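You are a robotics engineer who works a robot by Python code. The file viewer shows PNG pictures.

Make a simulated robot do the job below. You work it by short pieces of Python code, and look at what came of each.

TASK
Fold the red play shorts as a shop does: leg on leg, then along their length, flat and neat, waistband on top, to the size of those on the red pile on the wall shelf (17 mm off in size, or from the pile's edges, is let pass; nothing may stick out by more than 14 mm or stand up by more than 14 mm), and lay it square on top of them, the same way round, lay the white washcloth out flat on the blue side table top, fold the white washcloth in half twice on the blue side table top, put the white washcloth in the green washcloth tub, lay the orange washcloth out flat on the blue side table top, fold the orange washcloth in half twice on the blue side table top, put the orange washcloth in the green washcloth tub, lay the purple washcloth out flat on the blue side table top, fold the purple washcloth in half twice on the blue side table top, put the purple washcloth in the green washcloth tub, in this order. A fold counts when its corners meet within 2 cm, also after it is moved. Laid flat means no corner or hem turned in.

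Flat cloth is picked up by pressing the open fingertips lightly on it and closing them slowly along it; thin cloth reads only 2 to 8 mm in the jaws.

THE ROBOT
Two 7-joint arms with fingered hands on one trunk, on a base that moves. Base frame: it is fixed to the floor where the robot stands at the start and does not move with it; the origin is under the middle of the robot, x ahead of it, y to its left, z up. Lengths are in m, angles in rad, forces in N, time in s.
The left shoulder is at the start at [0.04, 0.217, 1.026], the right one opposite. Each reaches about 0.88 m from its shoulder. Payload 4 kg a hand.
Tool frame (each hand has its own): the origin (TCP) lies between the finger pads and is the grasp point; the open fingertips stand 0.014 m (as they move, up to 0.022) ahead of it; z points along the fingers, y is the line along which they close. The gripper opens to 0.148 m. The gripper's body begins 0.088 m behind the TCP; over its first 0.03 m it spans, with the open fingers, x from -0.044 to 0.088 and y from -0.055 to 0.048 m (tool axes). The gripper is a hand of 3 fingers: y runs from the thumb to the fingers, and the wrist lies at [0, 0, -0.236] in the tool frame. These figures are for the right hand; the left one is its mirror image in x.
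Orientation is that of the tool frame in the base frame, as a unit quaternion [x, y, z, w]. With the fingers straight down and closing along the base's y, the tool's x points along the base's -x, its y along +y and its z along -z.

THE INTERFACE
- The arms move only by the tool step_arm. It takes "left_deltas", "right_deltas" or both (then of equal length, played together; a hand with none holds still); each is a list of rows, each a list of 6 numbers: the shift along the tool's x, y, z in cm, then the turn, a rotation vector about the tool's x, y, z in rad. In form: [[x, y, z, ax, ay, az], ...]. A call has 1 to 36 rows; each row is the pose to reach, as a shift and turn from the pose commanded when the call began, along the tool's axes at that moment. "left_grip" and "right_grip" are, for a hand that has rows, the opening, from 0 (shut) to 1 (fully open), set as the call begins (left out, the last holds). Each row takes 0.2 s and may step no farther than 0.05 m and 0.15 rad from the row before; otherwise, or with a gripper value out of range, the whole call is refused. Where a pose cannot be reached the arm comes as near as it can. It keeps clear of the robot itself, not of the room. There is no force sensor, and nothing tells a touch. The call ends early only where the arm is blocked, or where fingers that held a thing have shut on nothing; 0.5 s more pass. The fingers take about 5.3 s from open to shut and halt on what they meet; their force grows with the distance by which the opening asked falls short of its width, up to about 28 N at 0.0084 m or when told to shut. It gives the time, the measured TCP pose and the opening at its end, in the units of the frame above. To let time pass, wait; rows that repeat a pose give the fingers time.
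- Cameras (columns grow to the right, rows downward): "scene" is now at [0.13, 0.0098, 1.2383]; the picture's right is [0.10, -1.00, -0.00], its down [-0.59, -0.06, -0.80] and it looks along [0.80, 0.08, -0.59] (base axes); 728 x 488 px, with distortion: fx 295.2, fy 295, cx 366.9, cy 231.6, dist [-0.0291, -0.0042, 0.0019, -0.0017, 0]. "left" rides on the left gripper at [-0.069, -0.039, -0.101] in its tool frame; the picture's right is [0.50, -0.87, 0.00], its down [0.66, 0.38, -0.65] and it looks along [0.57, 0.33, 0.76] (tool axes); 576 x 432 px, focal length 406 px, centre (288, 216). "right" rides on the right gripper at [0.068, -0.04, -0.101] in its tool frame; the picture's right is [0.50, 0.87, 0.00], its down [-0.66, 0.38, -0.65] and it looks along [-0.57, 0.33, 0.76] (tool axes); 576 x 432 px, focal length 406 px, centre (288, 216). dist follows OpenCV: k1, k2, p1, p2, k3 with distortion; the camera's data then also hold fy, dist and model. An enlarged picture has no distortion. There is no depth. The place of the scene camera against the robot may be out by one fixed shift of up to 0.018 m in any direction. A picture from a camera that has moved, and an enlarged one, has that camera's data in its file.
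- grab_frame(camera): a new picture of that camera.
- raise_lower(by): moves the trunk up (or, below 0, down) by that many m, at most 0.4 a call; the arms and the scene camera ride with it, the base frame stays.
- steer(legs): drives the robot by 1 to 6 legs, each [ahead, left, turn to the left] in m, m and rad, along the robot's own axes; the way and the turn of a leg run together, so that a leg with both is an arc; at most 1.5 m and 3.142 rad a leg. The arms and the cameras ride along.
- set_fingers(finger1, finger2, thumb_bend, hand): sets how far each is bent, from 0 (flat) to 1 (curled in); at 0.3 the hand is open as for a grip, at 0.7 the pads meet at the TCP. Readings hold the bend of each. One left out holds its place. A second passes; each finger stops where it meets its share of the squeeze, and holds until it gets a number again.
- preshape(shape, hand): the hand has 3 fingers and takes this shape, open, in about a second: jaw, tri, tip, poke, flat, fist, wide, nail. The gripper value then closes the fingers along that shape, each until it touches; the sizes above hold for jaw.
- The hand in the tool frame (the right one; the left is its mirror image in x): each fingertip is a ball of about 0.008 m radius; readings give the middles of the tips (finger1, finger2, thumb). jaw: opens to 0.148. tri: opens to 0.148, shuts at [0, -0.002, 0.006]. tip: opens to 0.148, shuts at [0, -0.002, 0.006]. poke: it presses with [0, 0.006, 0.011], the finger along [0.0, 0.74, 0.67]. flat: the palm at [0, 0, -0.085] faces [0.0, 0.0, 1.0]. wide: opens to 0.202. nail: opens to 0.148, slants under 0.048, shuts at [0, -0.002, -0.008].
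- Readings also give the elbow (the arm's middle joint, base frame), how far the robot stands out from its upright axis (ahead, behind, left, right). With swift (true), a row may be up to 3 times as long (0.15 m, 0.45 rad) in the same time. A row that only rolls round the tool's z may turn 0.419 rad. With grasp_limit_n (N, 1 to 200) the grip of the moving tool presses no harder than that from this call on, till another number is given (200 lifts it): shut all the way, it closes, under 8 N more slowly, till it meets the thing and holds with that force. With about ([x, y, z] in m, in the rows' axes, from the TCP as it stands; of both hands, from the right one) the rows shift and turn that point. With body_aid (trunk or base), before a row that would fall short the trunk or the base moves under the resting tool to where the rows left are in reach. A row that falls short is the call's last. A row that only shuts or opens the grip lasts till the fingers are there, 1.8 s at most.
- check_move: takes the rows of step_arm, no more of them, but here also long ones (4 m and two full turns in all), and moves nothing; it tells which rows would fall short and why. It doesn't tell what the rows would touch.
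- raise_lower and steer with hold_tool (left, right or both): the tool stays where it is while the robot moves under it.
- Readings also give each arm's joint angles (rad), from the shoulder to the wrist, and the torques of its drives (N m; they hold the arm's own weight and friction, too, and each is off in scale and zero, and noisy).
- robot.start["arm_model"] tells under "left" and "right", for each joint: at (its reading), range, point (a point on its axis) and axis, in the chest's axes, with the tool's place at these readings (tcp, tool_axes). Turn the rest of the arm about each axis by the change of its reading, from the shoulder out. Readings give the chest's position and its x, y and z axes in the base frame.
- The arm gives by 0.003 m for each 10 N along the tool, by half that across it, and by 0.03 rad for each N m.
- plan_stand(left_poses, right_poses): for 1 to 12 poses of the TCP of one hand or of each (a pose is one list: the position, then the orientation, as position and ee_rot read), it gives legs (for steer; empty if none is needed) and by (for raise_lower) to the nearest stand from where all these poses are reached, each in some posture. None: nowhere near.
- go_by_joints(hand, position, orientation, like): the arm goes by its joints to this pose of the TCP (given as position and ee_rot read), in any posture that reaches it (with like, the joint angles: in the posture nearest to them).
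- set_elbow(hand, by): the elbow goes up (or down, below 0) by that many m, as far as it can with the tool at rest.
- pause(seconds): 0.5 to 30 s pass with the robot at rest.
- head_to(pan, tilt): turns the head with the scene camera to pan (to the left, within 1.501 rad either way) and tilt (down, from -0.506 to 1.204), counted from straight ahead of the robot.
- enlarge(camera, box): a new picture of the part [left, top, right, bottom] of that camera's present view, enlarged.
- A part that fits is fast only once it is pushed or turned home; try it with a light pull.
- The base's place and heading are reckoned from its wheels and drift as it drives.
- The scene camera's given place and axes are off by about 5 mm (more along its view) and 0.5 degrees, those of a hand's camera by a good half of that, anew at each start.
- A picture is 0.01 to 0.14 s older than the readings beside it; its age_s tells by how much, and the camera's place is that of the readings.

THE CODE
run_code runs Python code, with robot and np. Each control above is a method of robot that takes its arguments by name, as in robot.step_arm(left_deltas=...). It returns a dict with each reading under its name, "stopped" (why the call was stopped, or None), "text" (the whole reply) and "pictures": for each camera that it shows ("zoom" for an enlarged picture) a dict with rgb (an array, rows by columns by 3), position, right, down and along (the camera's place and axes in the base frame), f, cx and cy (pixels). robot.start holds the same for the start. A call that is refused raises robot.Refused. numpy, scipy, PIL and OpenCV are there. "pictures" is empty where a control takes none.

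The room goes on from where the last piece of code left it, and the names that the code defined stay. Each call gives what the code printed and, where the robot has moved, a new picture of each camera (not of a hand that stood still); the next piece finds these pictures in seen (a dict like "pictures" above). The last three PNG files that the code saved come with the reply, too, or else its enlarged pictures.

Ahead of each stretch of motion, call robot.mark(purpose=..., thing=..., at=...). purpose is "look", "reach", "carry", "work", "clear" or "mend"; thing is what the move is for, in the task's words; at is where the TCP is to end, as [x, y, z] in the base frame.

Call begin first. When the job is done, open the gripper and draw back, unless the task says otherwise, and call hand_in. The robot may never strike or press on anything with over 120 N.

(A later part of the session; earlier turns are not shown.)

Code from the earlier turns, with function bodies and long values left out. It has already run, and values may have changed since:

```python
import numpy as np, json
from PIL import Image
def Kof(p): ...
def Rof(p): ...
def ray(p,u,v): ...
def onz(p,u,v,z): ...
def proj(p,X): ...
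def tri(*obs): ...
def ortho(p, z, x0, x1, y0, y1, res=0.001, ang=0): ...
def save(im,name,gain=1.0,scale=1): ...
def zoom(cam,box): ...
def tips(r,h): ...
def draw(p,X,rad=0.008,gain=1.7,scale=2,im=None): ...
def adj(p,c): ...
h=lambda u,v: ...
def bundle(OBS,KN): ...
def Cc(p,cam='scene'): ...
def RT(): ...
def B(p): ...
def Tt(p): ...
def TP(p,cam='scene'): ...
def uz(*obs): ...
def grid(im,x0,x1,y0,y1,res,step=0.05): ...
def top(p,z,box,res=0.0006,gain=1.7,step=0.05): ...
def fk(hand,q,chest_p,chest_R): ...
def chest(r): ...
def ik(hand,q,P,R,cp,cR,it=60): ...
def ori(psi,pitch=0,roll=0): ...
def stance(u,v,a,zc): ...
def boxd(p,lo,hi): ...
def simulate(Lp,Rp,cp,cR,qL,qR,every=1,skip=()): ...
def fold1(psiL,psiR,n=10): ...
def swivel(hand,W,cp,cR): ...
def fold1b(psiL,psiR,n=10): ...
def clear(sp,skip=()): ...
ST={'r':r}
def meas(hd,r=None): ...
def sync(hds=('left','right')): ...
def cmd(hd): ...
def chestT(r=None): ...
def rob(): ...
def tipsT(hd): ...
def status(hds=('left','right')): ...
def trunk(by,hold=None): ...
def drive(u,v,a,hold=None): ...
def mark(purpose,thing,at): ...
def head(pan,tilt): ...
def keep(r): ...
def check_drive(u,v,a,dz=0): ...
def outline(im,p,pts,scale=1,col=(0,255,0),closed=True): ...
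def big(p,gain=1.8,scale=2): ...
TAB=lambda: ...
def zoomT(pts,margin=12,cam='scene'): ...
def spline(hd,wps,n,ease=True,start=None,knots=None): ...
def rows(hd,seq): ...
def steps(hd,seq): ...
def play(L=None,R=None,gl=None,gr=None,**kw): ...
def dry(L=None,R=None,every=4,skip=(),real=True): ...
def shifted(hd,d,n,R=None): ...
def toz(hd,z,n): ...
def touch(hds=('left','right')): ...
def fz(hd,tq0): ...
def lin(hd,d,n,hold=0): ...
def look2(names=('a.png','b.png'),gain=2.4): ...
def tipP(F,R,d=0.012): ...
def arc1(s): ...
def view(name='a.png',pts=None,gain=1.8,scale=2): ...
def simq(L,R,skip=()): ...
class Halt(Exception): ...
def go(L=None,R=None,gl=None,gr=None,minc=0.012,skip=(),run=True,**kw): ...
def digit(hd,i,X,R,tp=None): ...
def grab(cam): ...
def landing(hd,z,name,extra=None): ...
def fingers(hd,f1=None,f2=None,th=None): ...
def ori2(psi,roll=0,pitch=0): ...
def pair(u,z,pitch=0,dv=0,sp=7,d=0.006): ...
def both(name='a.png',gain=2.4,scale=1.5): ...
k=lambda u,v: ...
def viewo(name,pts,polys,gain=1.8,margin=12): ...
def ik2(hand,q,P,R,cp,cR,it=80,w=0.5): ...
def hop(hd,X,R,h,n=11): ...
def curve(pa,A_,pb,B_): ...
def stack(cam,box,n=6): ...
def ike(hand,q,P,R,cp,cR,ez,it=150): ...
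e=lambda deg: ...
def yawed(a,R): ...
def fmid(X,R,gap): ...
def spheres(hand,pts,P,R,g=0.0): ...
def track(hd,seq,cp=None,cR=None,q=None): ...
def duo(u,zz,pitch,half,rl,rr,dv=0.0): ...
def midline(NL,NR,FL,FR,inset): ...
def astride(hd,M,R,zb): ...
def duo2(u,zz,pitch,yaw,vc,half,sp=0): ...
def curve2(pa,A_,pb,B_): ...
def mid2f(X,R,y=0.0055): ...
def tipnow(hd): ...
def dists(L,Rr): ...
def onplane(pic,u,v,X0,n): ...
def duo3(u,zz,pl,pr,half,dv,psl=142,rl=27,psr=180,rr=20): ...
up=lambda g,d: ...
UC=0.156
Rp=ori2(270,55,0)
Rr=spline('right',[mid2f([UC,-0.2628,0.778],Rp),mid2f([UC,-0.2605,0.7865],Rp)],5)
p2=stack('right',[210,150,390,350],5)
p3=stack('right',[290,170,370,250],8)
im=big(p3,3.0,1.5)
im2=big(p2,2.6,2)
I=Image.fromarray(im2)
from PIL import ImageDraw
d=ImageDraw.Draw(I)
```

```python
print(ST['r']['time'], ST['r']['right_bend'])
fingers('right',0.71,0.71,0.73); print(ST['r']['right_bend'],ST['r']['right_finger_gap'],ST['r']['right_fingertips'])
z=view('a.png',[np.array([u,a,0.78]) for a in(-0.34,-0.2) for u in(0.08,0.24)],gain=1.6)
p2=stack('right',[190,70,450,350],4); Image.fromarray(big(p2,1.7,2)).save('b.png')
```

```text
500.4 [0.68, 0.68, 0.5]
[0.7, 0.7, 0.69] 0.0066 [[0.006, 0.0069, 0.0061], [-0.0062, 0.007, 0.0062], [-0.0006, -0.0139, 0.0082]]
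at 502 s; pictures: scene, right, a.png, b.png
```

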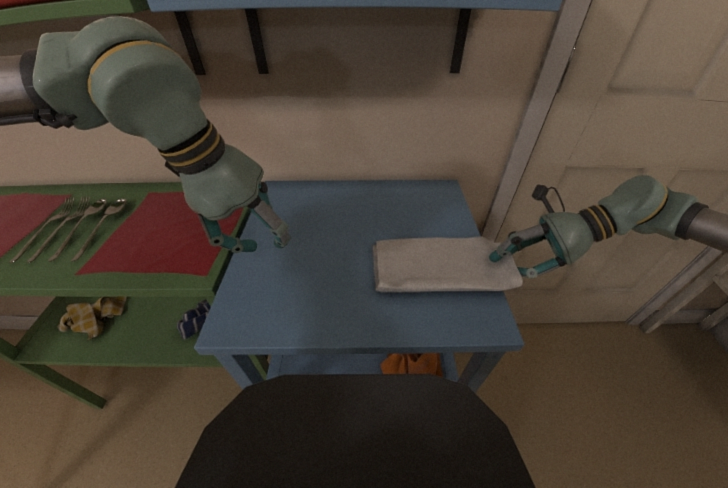

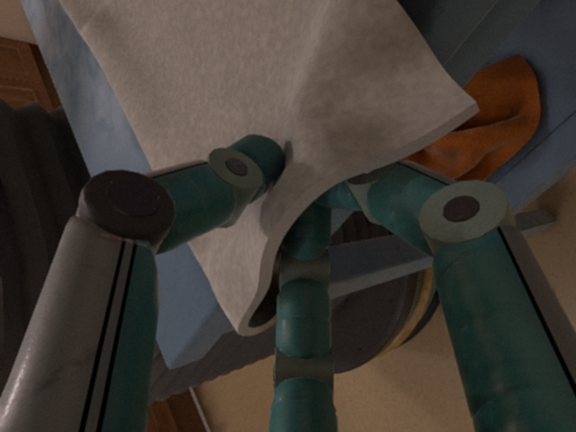

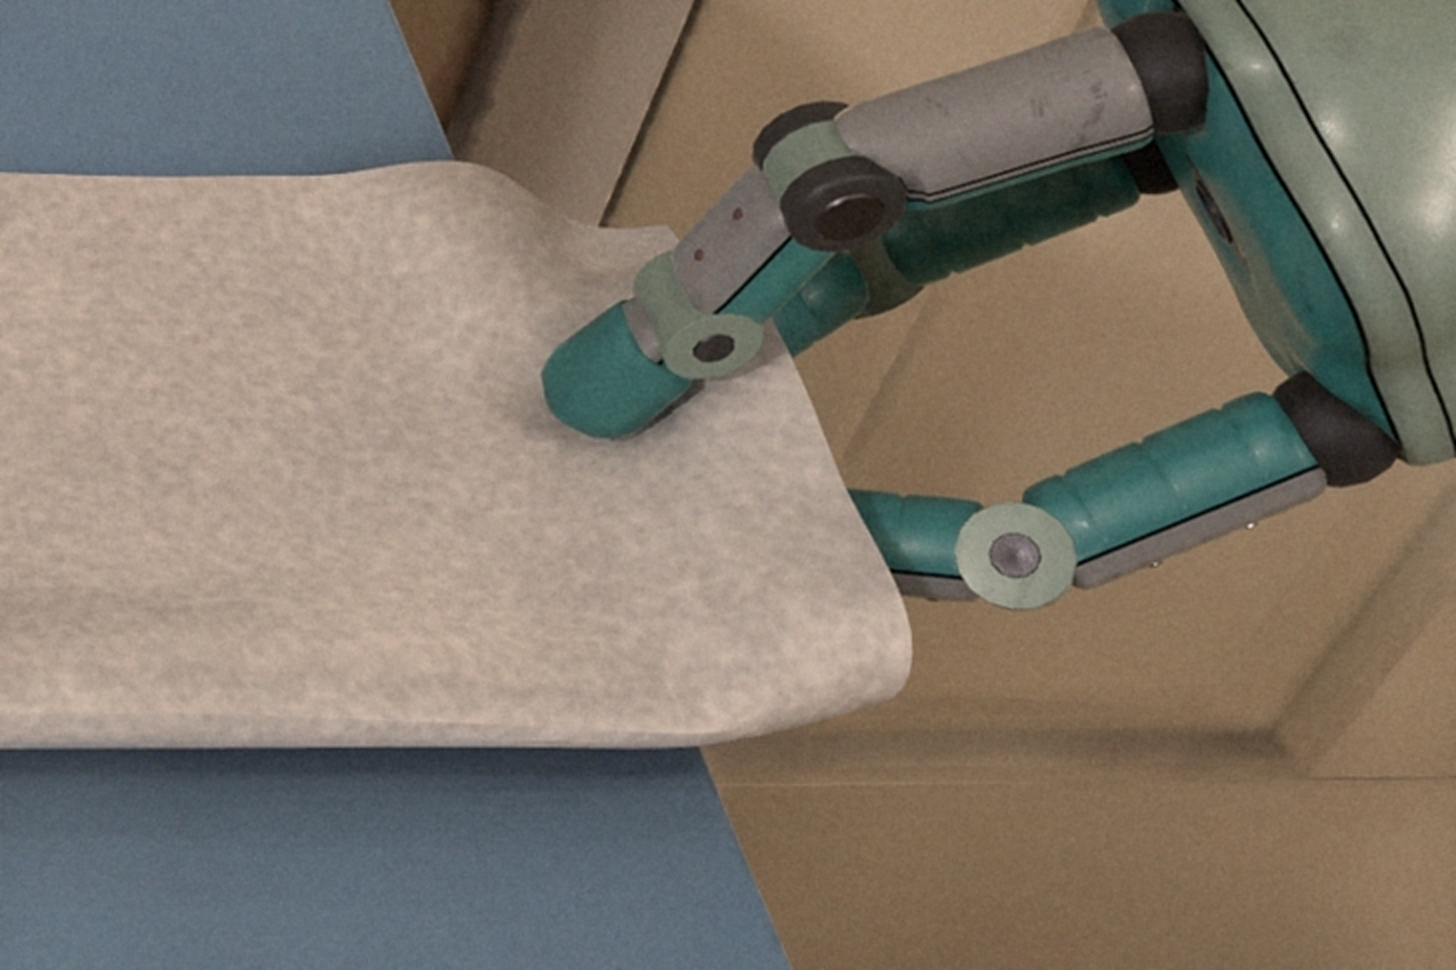

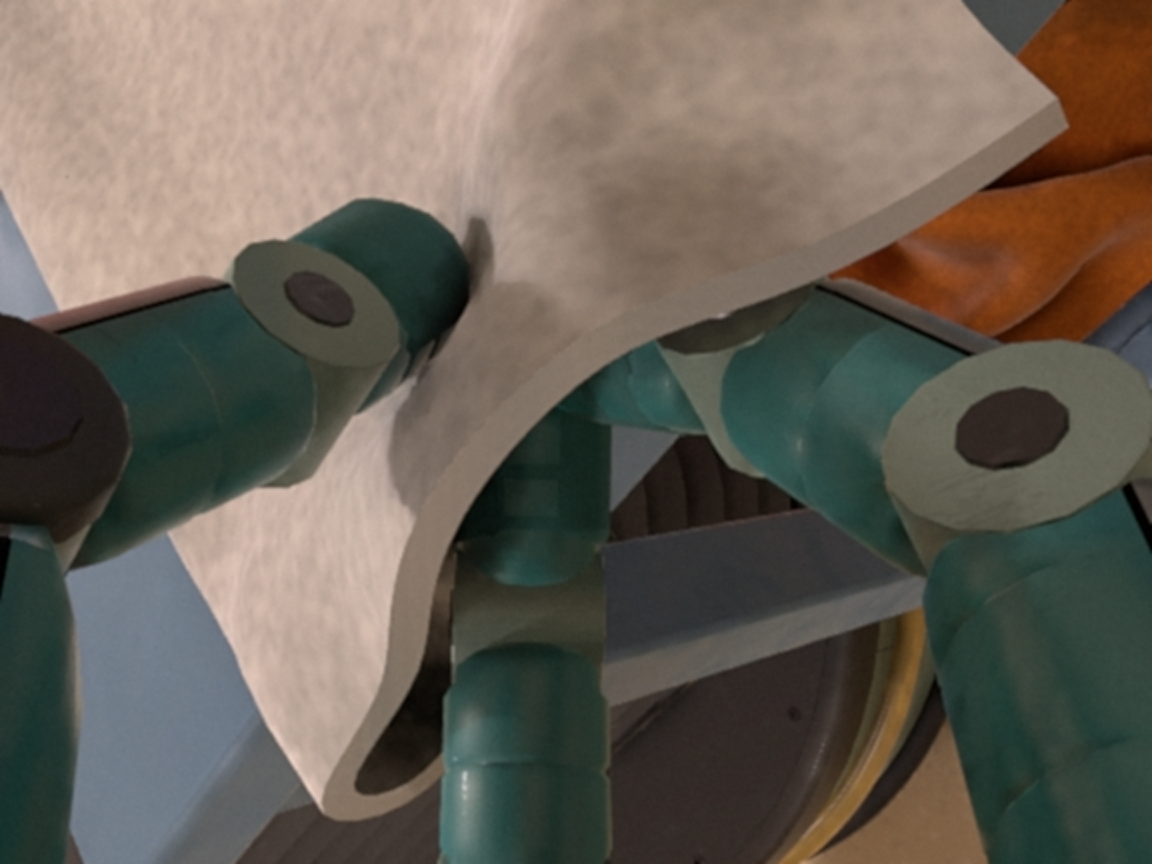

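```python
print(tipnow('right'))
def fl(v,zz,roll,u=None,yaw=0): return tipP([UC if u is None else u,v,zz],yawed(yaw,ori2(270,roll,0)),0.006)
W=[fl(-0.237,0.836,44),fl(-0.20,0.870,25),fl(-0.155,0.884,5),fl(-0.112,0.870,-10),fl(-0.08,0.842,-21)]
Rr=spline('right',W,19)
L=spline('left',[(np.array([0.10,0.19,0.92]),ori2(180,-16,10))],8); L+=[L[-1]]*(len(Rr)-len(L))
mark('work','white washcloth',[UC,-0.057,0.815])
go(L,Rr,minc=-0.01); status(); print(ST['r']['right_finger_gap'])
z=view('a.png',[np.array([u,a,0.79]) for a in(-0.22,0.03) for u in(0.06,0.28)],gain=1.6); both('b.png',gain=1.8)
```

```text
[ 0.156  -0.2573  0.791 ]
plan: rows 19 room (0.033, 'shelf', 12, 'right', 11) arms (0.125, 15, 12, 18) ik 0.0002
left tcp [0.0999 0.1902 0.9209] err mm [-0.1  0.2  0.9] rot 0.004 gap 0.0354 bend [0.61, 0.6, 0.61] 
   q [2.155, 0.941, -1.812, 2.14, -1.648, 1.511, 0.703] elb [-0.079  0.499  1.128] (0.122, 'shelf', 12)
right tcp [ 0.1554 -0.0786  0.8479] err mm [-0.6 -0.8  0.3] rot 0.004 gap 0.0064 bend [0.68, 0.68, 0.69] 
   q [2.157, 0.073, -2.208, 1.618, -1.574, 1.681, -0.86] elb [ 0.03  -0.215  1.191] (0.072, 'shelf', 12)
arms 0.124 t 506.6 chest z 1.0022 robot [-0.3233 -0.0019 -0.004 ] stopped None
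0.0064
at 507 s; pictures: scene, right, left, a.png, b.png
```

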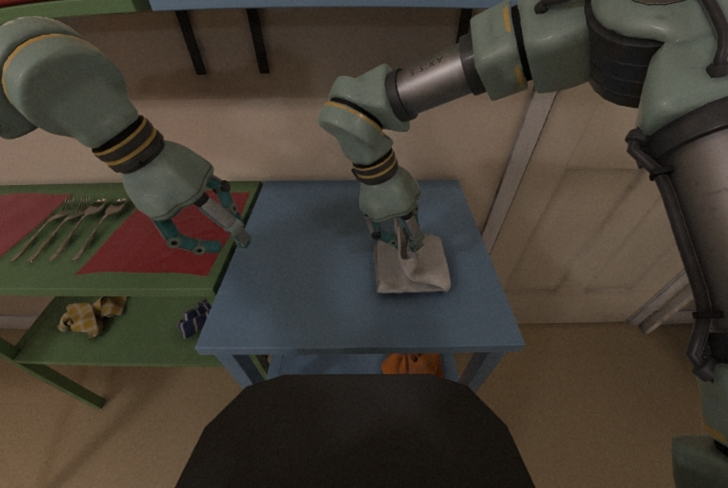

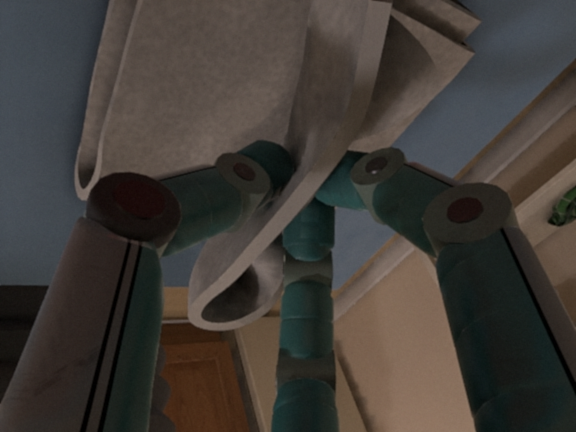

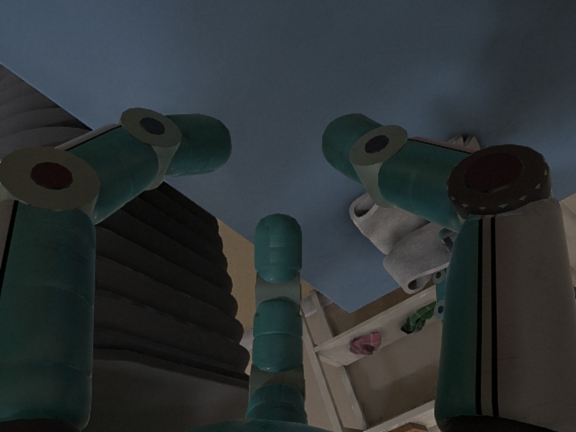

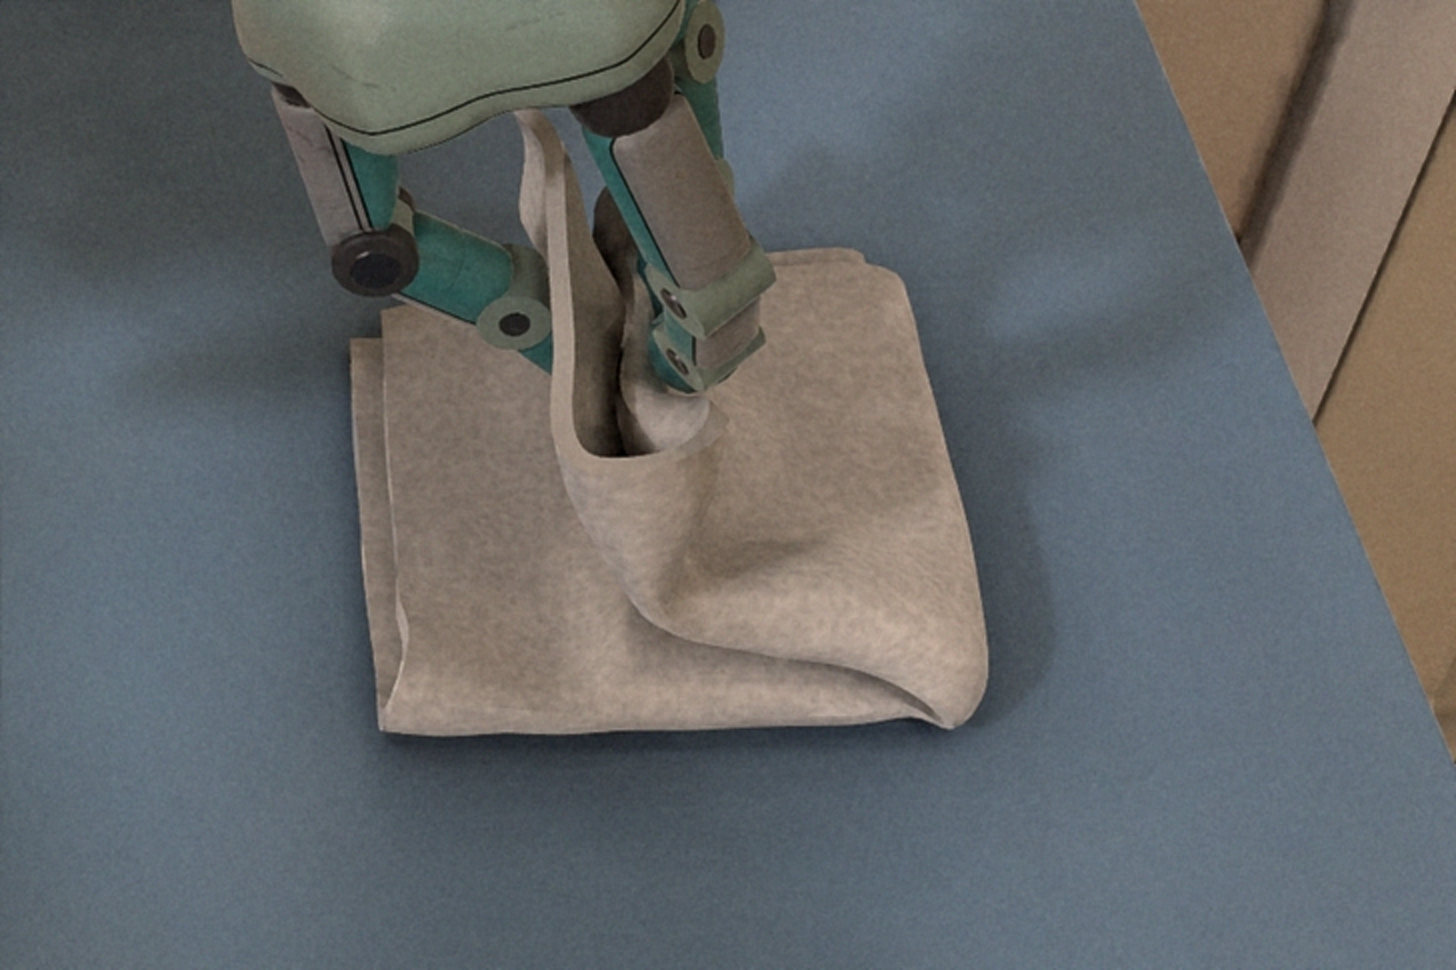

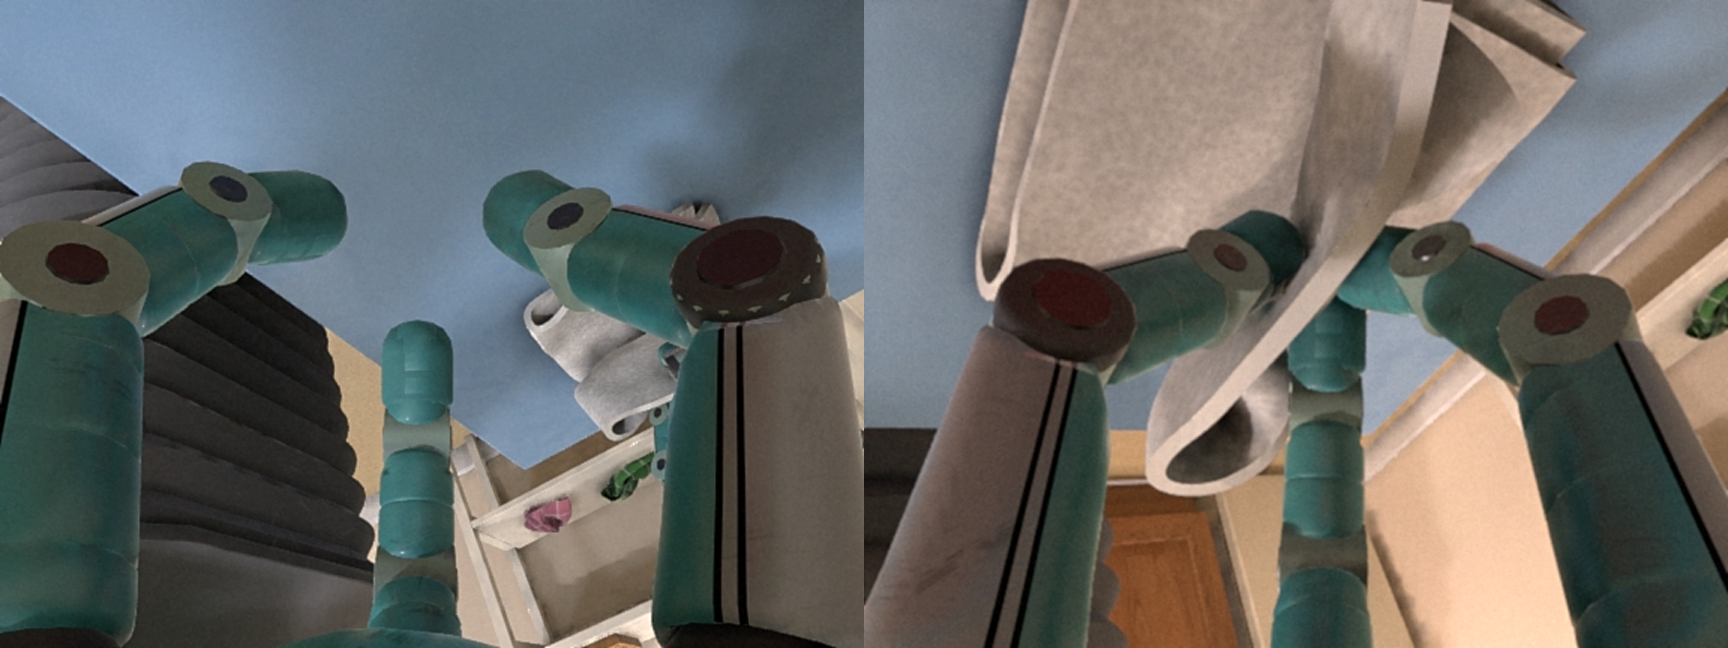

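```python
for nm,px,zz in[('nose near',(988,675),0.792),('nose mid',(955,500),0.792),('nose far',(908,290),0.792),('L1 far',(351,339),0.784),('L2 far',(382,311),0.788),('Lnear',(382,725),0.79),('L1mid',(362,530),0.784),('L2mid',(392,520),0.788),('near edge',(660,728),0.787),('far edge',(810,250),0.79)]:
    print(nm,onz(z,*h(*px),zz))
Rq=TP(grab('right'),'right')
print('top nose end',tri((z,*h(592,468)),(Rq,*k(1155-864,485))))
print('far corner L3',tri((z,*h(530,112)),(Rq,*k(1445-864,0))))
s=TP(grab('scene')); c=np.array(proj(s,cmd('right')[0])).ravel()
p=stack('scene',[int(c[0]-30),int(c[1]-30),int(c[0]+40),int(c[1]+35)],8); Image.fromarray(big(p,2.2,1.5)).save('a.png')
```

```text
nose near [ 0.1009 -0.1546  0.792 ]
nose mid [ 0.1488 -0.1574  0.792 ]
nose far [ 0.2156 -0.1596  0.792 ]
L1 far [ 0.2077 -0.023   0.784 ]
L2 far [ 0.2133 -0.0307  0.788 ]
Lnear [ 0.0908 -0.0264  0.79  ]
L1mid [ 0.1478 -0.024   0.784 ]
L2mid [ 0.1473 -0.0307  0.788 ]
near edge [ 0.0916 -0.0847  0.787 ]
far edge [ 0.2319 -0.1385  0.79  ]
top nose end (array([ 0.0982, -0.064 ,  0.8619]), [0.0008, 0.0008])
far corner L3 (array([ 0.2143, -0.0629,  0.8514]), [0.0001, 0.0001])
at 507 s; pictures: a.png
```

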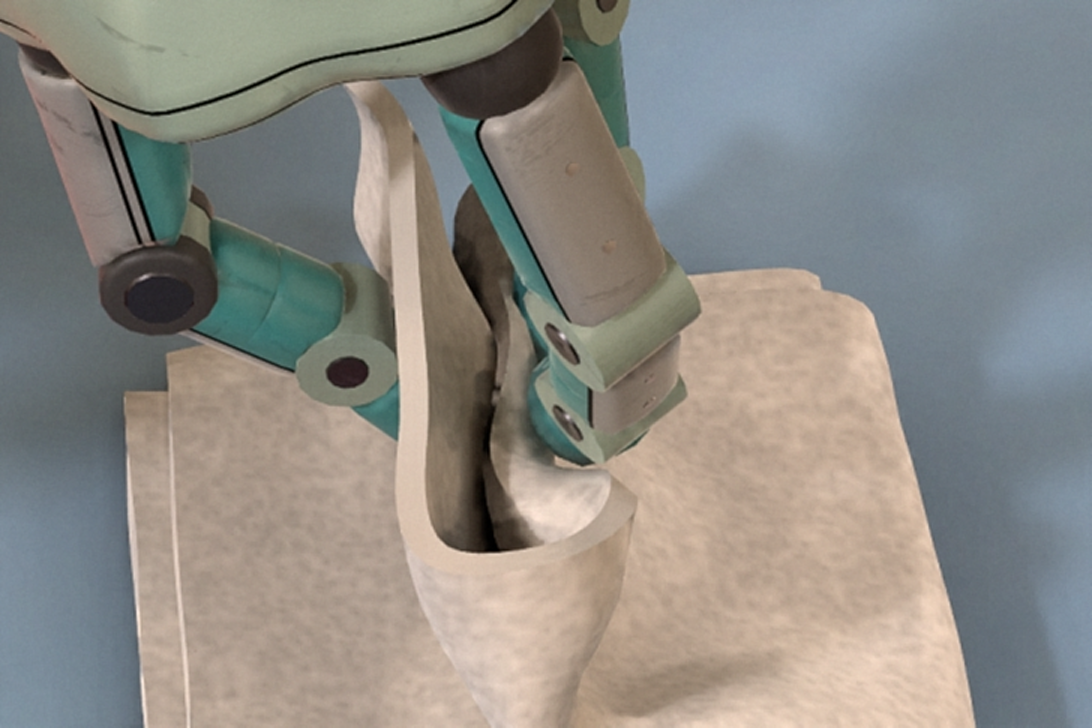

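```python
Rr=spline('right',[fl(-0.066,0.826,-27),fl(-0.058,0.812,-30)],6)
go(R=Rr,minc=-0.01); touch(['right'])
Rr=spline('right',[fl(-0.056,0.814,-29),fl(-0.030,0.818,-22),fl(-0.016,0.835,-16),fl(-0.02,0.875,-8)],14,knots=[.25,.58,.76,1])
mark('clear','white washcloth',Rr[-1][0])
go(R=Rr,gr=0.032,minc=-0.01); status(['right'])
z=view('a.png',[np.array([u,a,0.79]) for a in(-0.22,0.03) for u in(0.06,0.28)],gain=1.6); both('b.png',gain=1.8)
```

```text
plan: rows 6 room (0.073, 'shelf', 12, 'right', 0) arms (0.069, 15, 12, 5) ik 0.0001
  right zc 0.8172 err [-0.5 -0.6  0.2] rot [-0.002  0.003  0.001] tips z [0.8161 0.8153 0.8067] gap 0.0064 tq [20.69, 2.64, 4.95, -4.9, 0.0]
plan: rows 14 room (0.038, 'shelf', 12, 'right', 13) arms (0.07, 15, 12, 0) ik 0.0001
right tcp [ 0.1551 -0.019   0.8818] err mm [-0.9  0.2  0.9] rot 0.001 gap 0.0306 bend [0.62, 0.62, 0.62] 
   q [2.15, 0.113, -2.047, 1.562, -1.497, 1.634, -0.85] elb [ 0.029 -0.227  1.192] (0.041, 'shelf', 12)
t 511.6 chest z 1.0022 robot [-0.3233 -0.0019 -0.004 ] stopped None
at 512 s; pictures: scene, right, a.png, b.png
```

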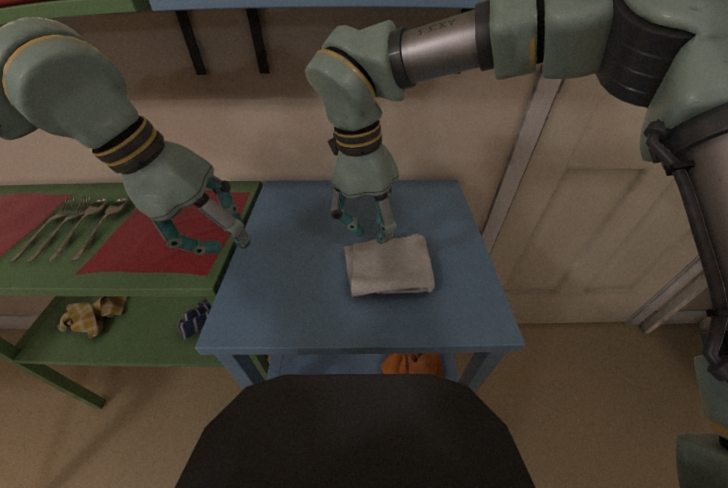

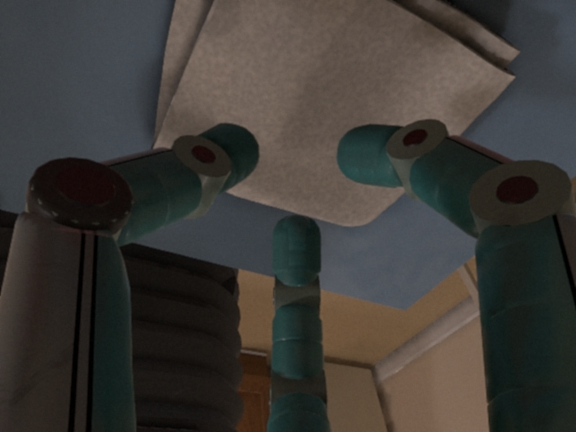

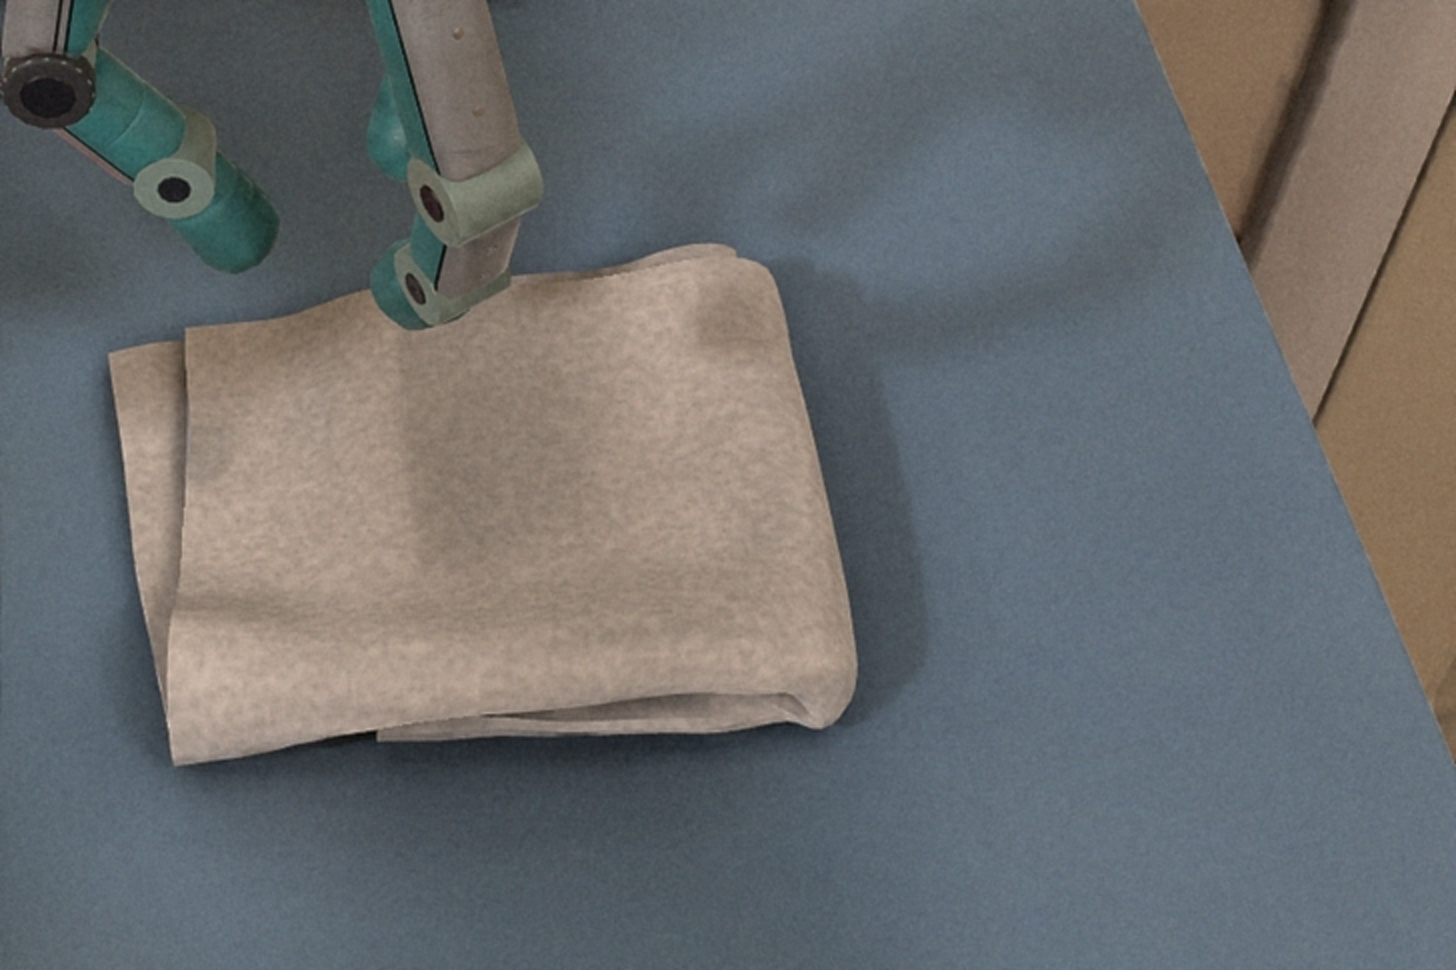

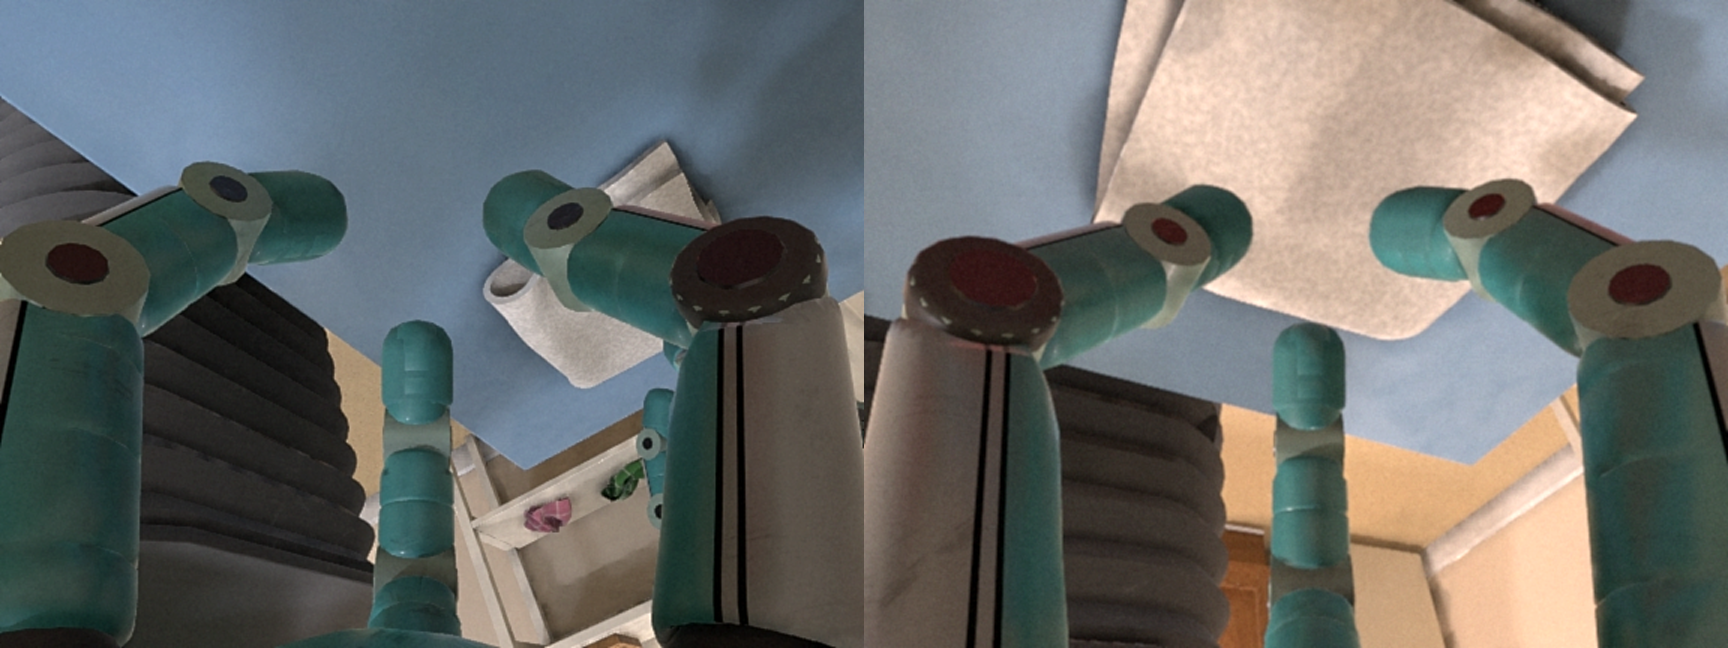

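```python
Rq=TP(grab('right'),'right'); Lq=TP(grab('left'),'left')
print('L3 far',tri((z,*h(109,353)),(Lq,*k(666,141))),onz(z,*h(109,353),0.784))
print('L4 far',tri((z,*h(186,328)),(Lq,*k(684,174))),onz(z,*h(186,328),0.788))
print('top nose end',tri((z,*h(172,745)),(Lq,*k(486,290))))
print('bottom nose end',onz(z,*h(379,738),0.785))
print('far nose outer',tri((z,*h(768,266)),(Rq,*k(1637-864,116))),'inner',tri((z,*h(733,248)),(Rq,*k(1643-864,78))))
for nm,px,zz in[('nose near',(857,670),0.792),('nose mid',(825,490),0.792),('L3mid',(135,530),0.784),('L4mid',(184,520),0.788)]: print(nm,onz(z,*h(*px),zz))
save(top(z,0.79,(0.05,0.27,-0.2,0.06),res=0.0003),'a.png')
```

```text
L3 far (array([0.2053, 0.0361, 0.7824]), [0.0002, 0.0002]) [0.2035 0.036  0.784 ]
L4 far (array([0.206 , 0.0169, 0.7909]), [0.0007, 0.0007]) [0.2079 0.0173 0.788 ]
top nose end (array([0.0866, 0.0175, 0.7887]), [0.0004, 0.0004])
bottom nose end [ 0.091  -0.0259  0.785 ]
far nose outer (array([ 0.2096, -0.1222,  0.8062]), [0.0002, 0.0002]) inner (array([ 0.2187, -0.1155,  0.8035]), [0.0002, 0.0002])
nose near [ 0.1024 -0.1271  0.792 ]
nose mid [ 0.152  -0.1286  0.792 ]
L3mid [0.1482 0.0275 0.784 ]
L4mid [0.1477 0.0163 0.788 ]
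at 512 s; pictures: a.png
```

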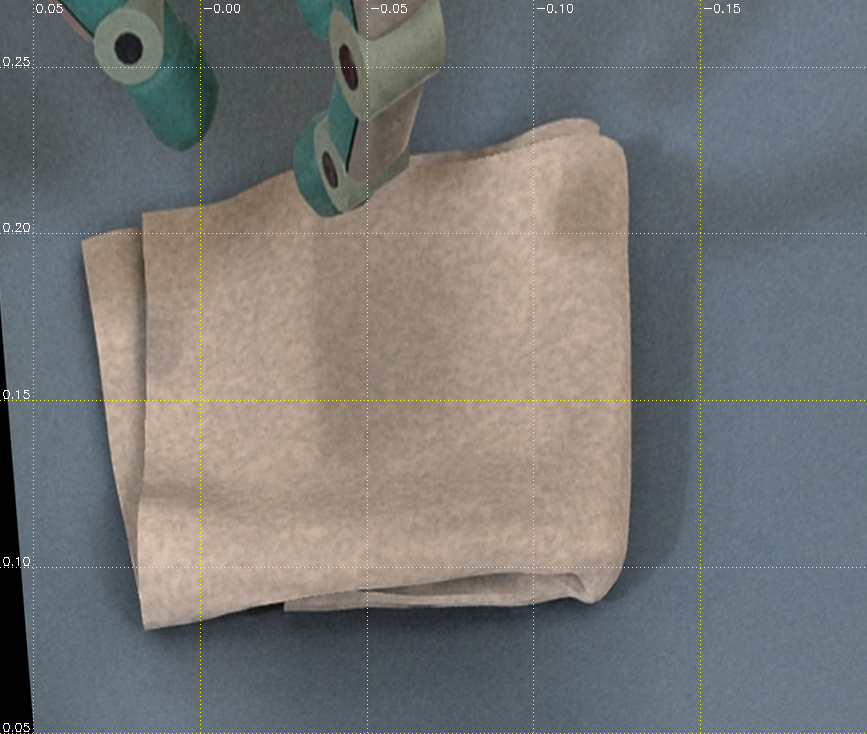

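```python
Ra=ori2(270,-7,0)
mark('mend','white washcloth',[0.148,-0.01,0.80])
fingers('right',0.68,0.68,0.485); print(ST['r']['right_fingertips'])
Rr=spline('right',[mid2f([0.148,-0.015,0.825],Ra),mid2f([0.148,-0.015,0.7942],Ra)],8,knots=[.5,1])
go(R=Rr,minc=-0.01); print(tipsT('right')); touch(['right'])
z=view('a.png',[np.array([u,a,0.79]) for a in(-0.15,0.08) for u in(0.06,0.24)],gain=1.6); both('b.png',gain=1.8)
```

```text
[[0.0097, 0.0057, 0.006], [-0.0106, 0.0067, 0.0065], [0.0003, -0.0482, 0.005]]
plan: rows 8 room (0.042, 'shelf', 12, 'right', 0) arms (0.107, 15, 12, 5) ik 0.0002
[[ 0.157  -0.0161  0.7966]
 [ 0.1372 -0.017   0.7967]
 [ 0.1477  0.0376  0.7909]]
  right zc 0.7995 err [-0.6 -0.8  2.4] rot [-0.003  0.002 -0.002] tips z [0.7966 0.7967 0.7909] gap 0.04 tq [19.73, 0.65, 6.66, -3.29, 0.04]
at 514 s; pictures: scene, right, a.png, b.png
```

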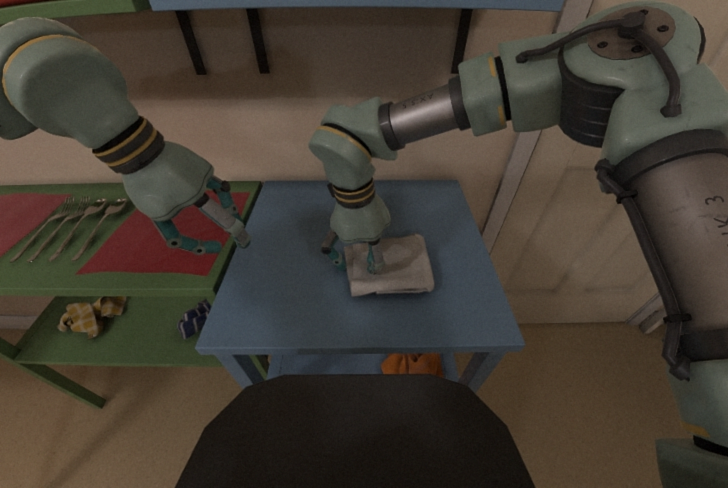

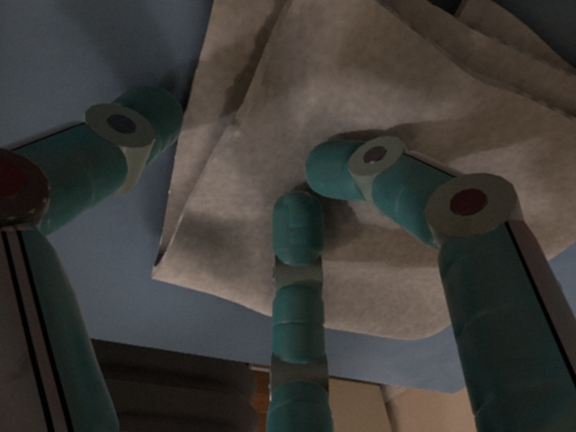

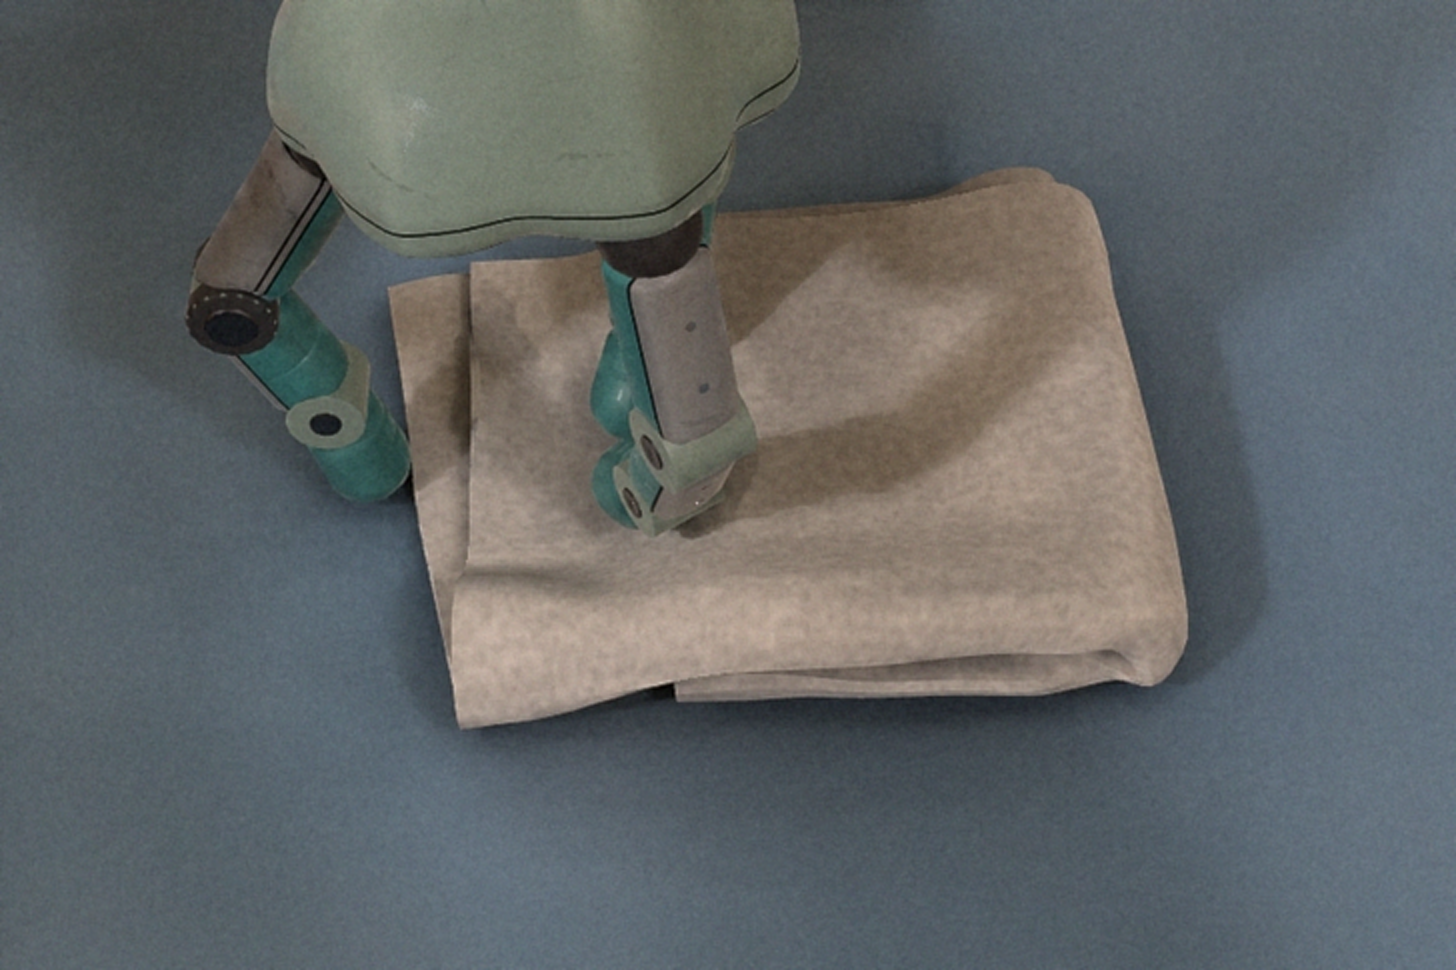

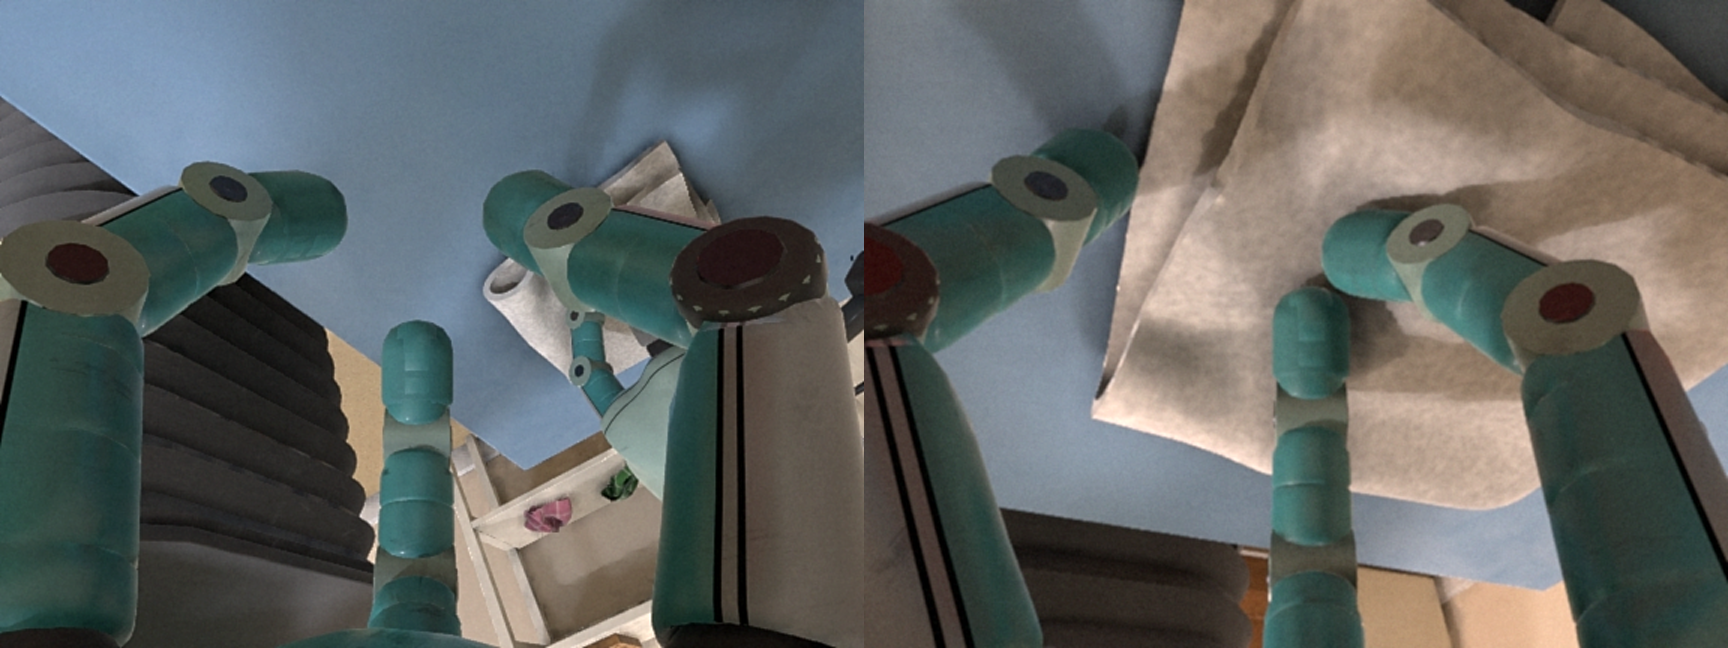

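```python
Ra=ori2(270,-11.5,0)
go(R=spline('right',[mid2f([0.148,-0.015,0.7948],Ra)],2,ease=False),minc=-0.01); print(tipsT('right'))
fingers('right',0.71,0.71,0.73); print(ST['r']['right_bend'],ST['r']['right_finger_gap'],ST['r']['right_fingertips']); touch(['right'])
z=view('a.png',[np.array([u,a,0.79]) for a in(-0.15,0.08) for u in(0.06,0.24)],gain=1.6); both('b.png',gain=1.8)
```

```text
plan: rows 2 room (0.077, 'top', 15, 'right', 1) arms (0.089, 15, 12, 1) ik 0.0001
[[ 0.1568 -0.0147  0.7982]
 [ 0.137  -0.0157  0.7981]
 [ 0.1475  0.0384  0.7889]]
[0.7, 0.7, 0.63] 0.0108 [[0.0067, 0.0031, 0.005], [-0.0058, 0.004, 0.0041], [-0.0005, -0.0215, 0.0062]]
  right zc 0.7996 err [-1.  -0.3  1. ] rot [ 0.002 -0.003 -0.   ] tips z [0.7963 0.7974 0.7903] gap 0.0108 tq [21.38, 1.39, 6.13, -3.99, 0.06]
at 516 s; pictures: scene, right, a.png, b.png
```

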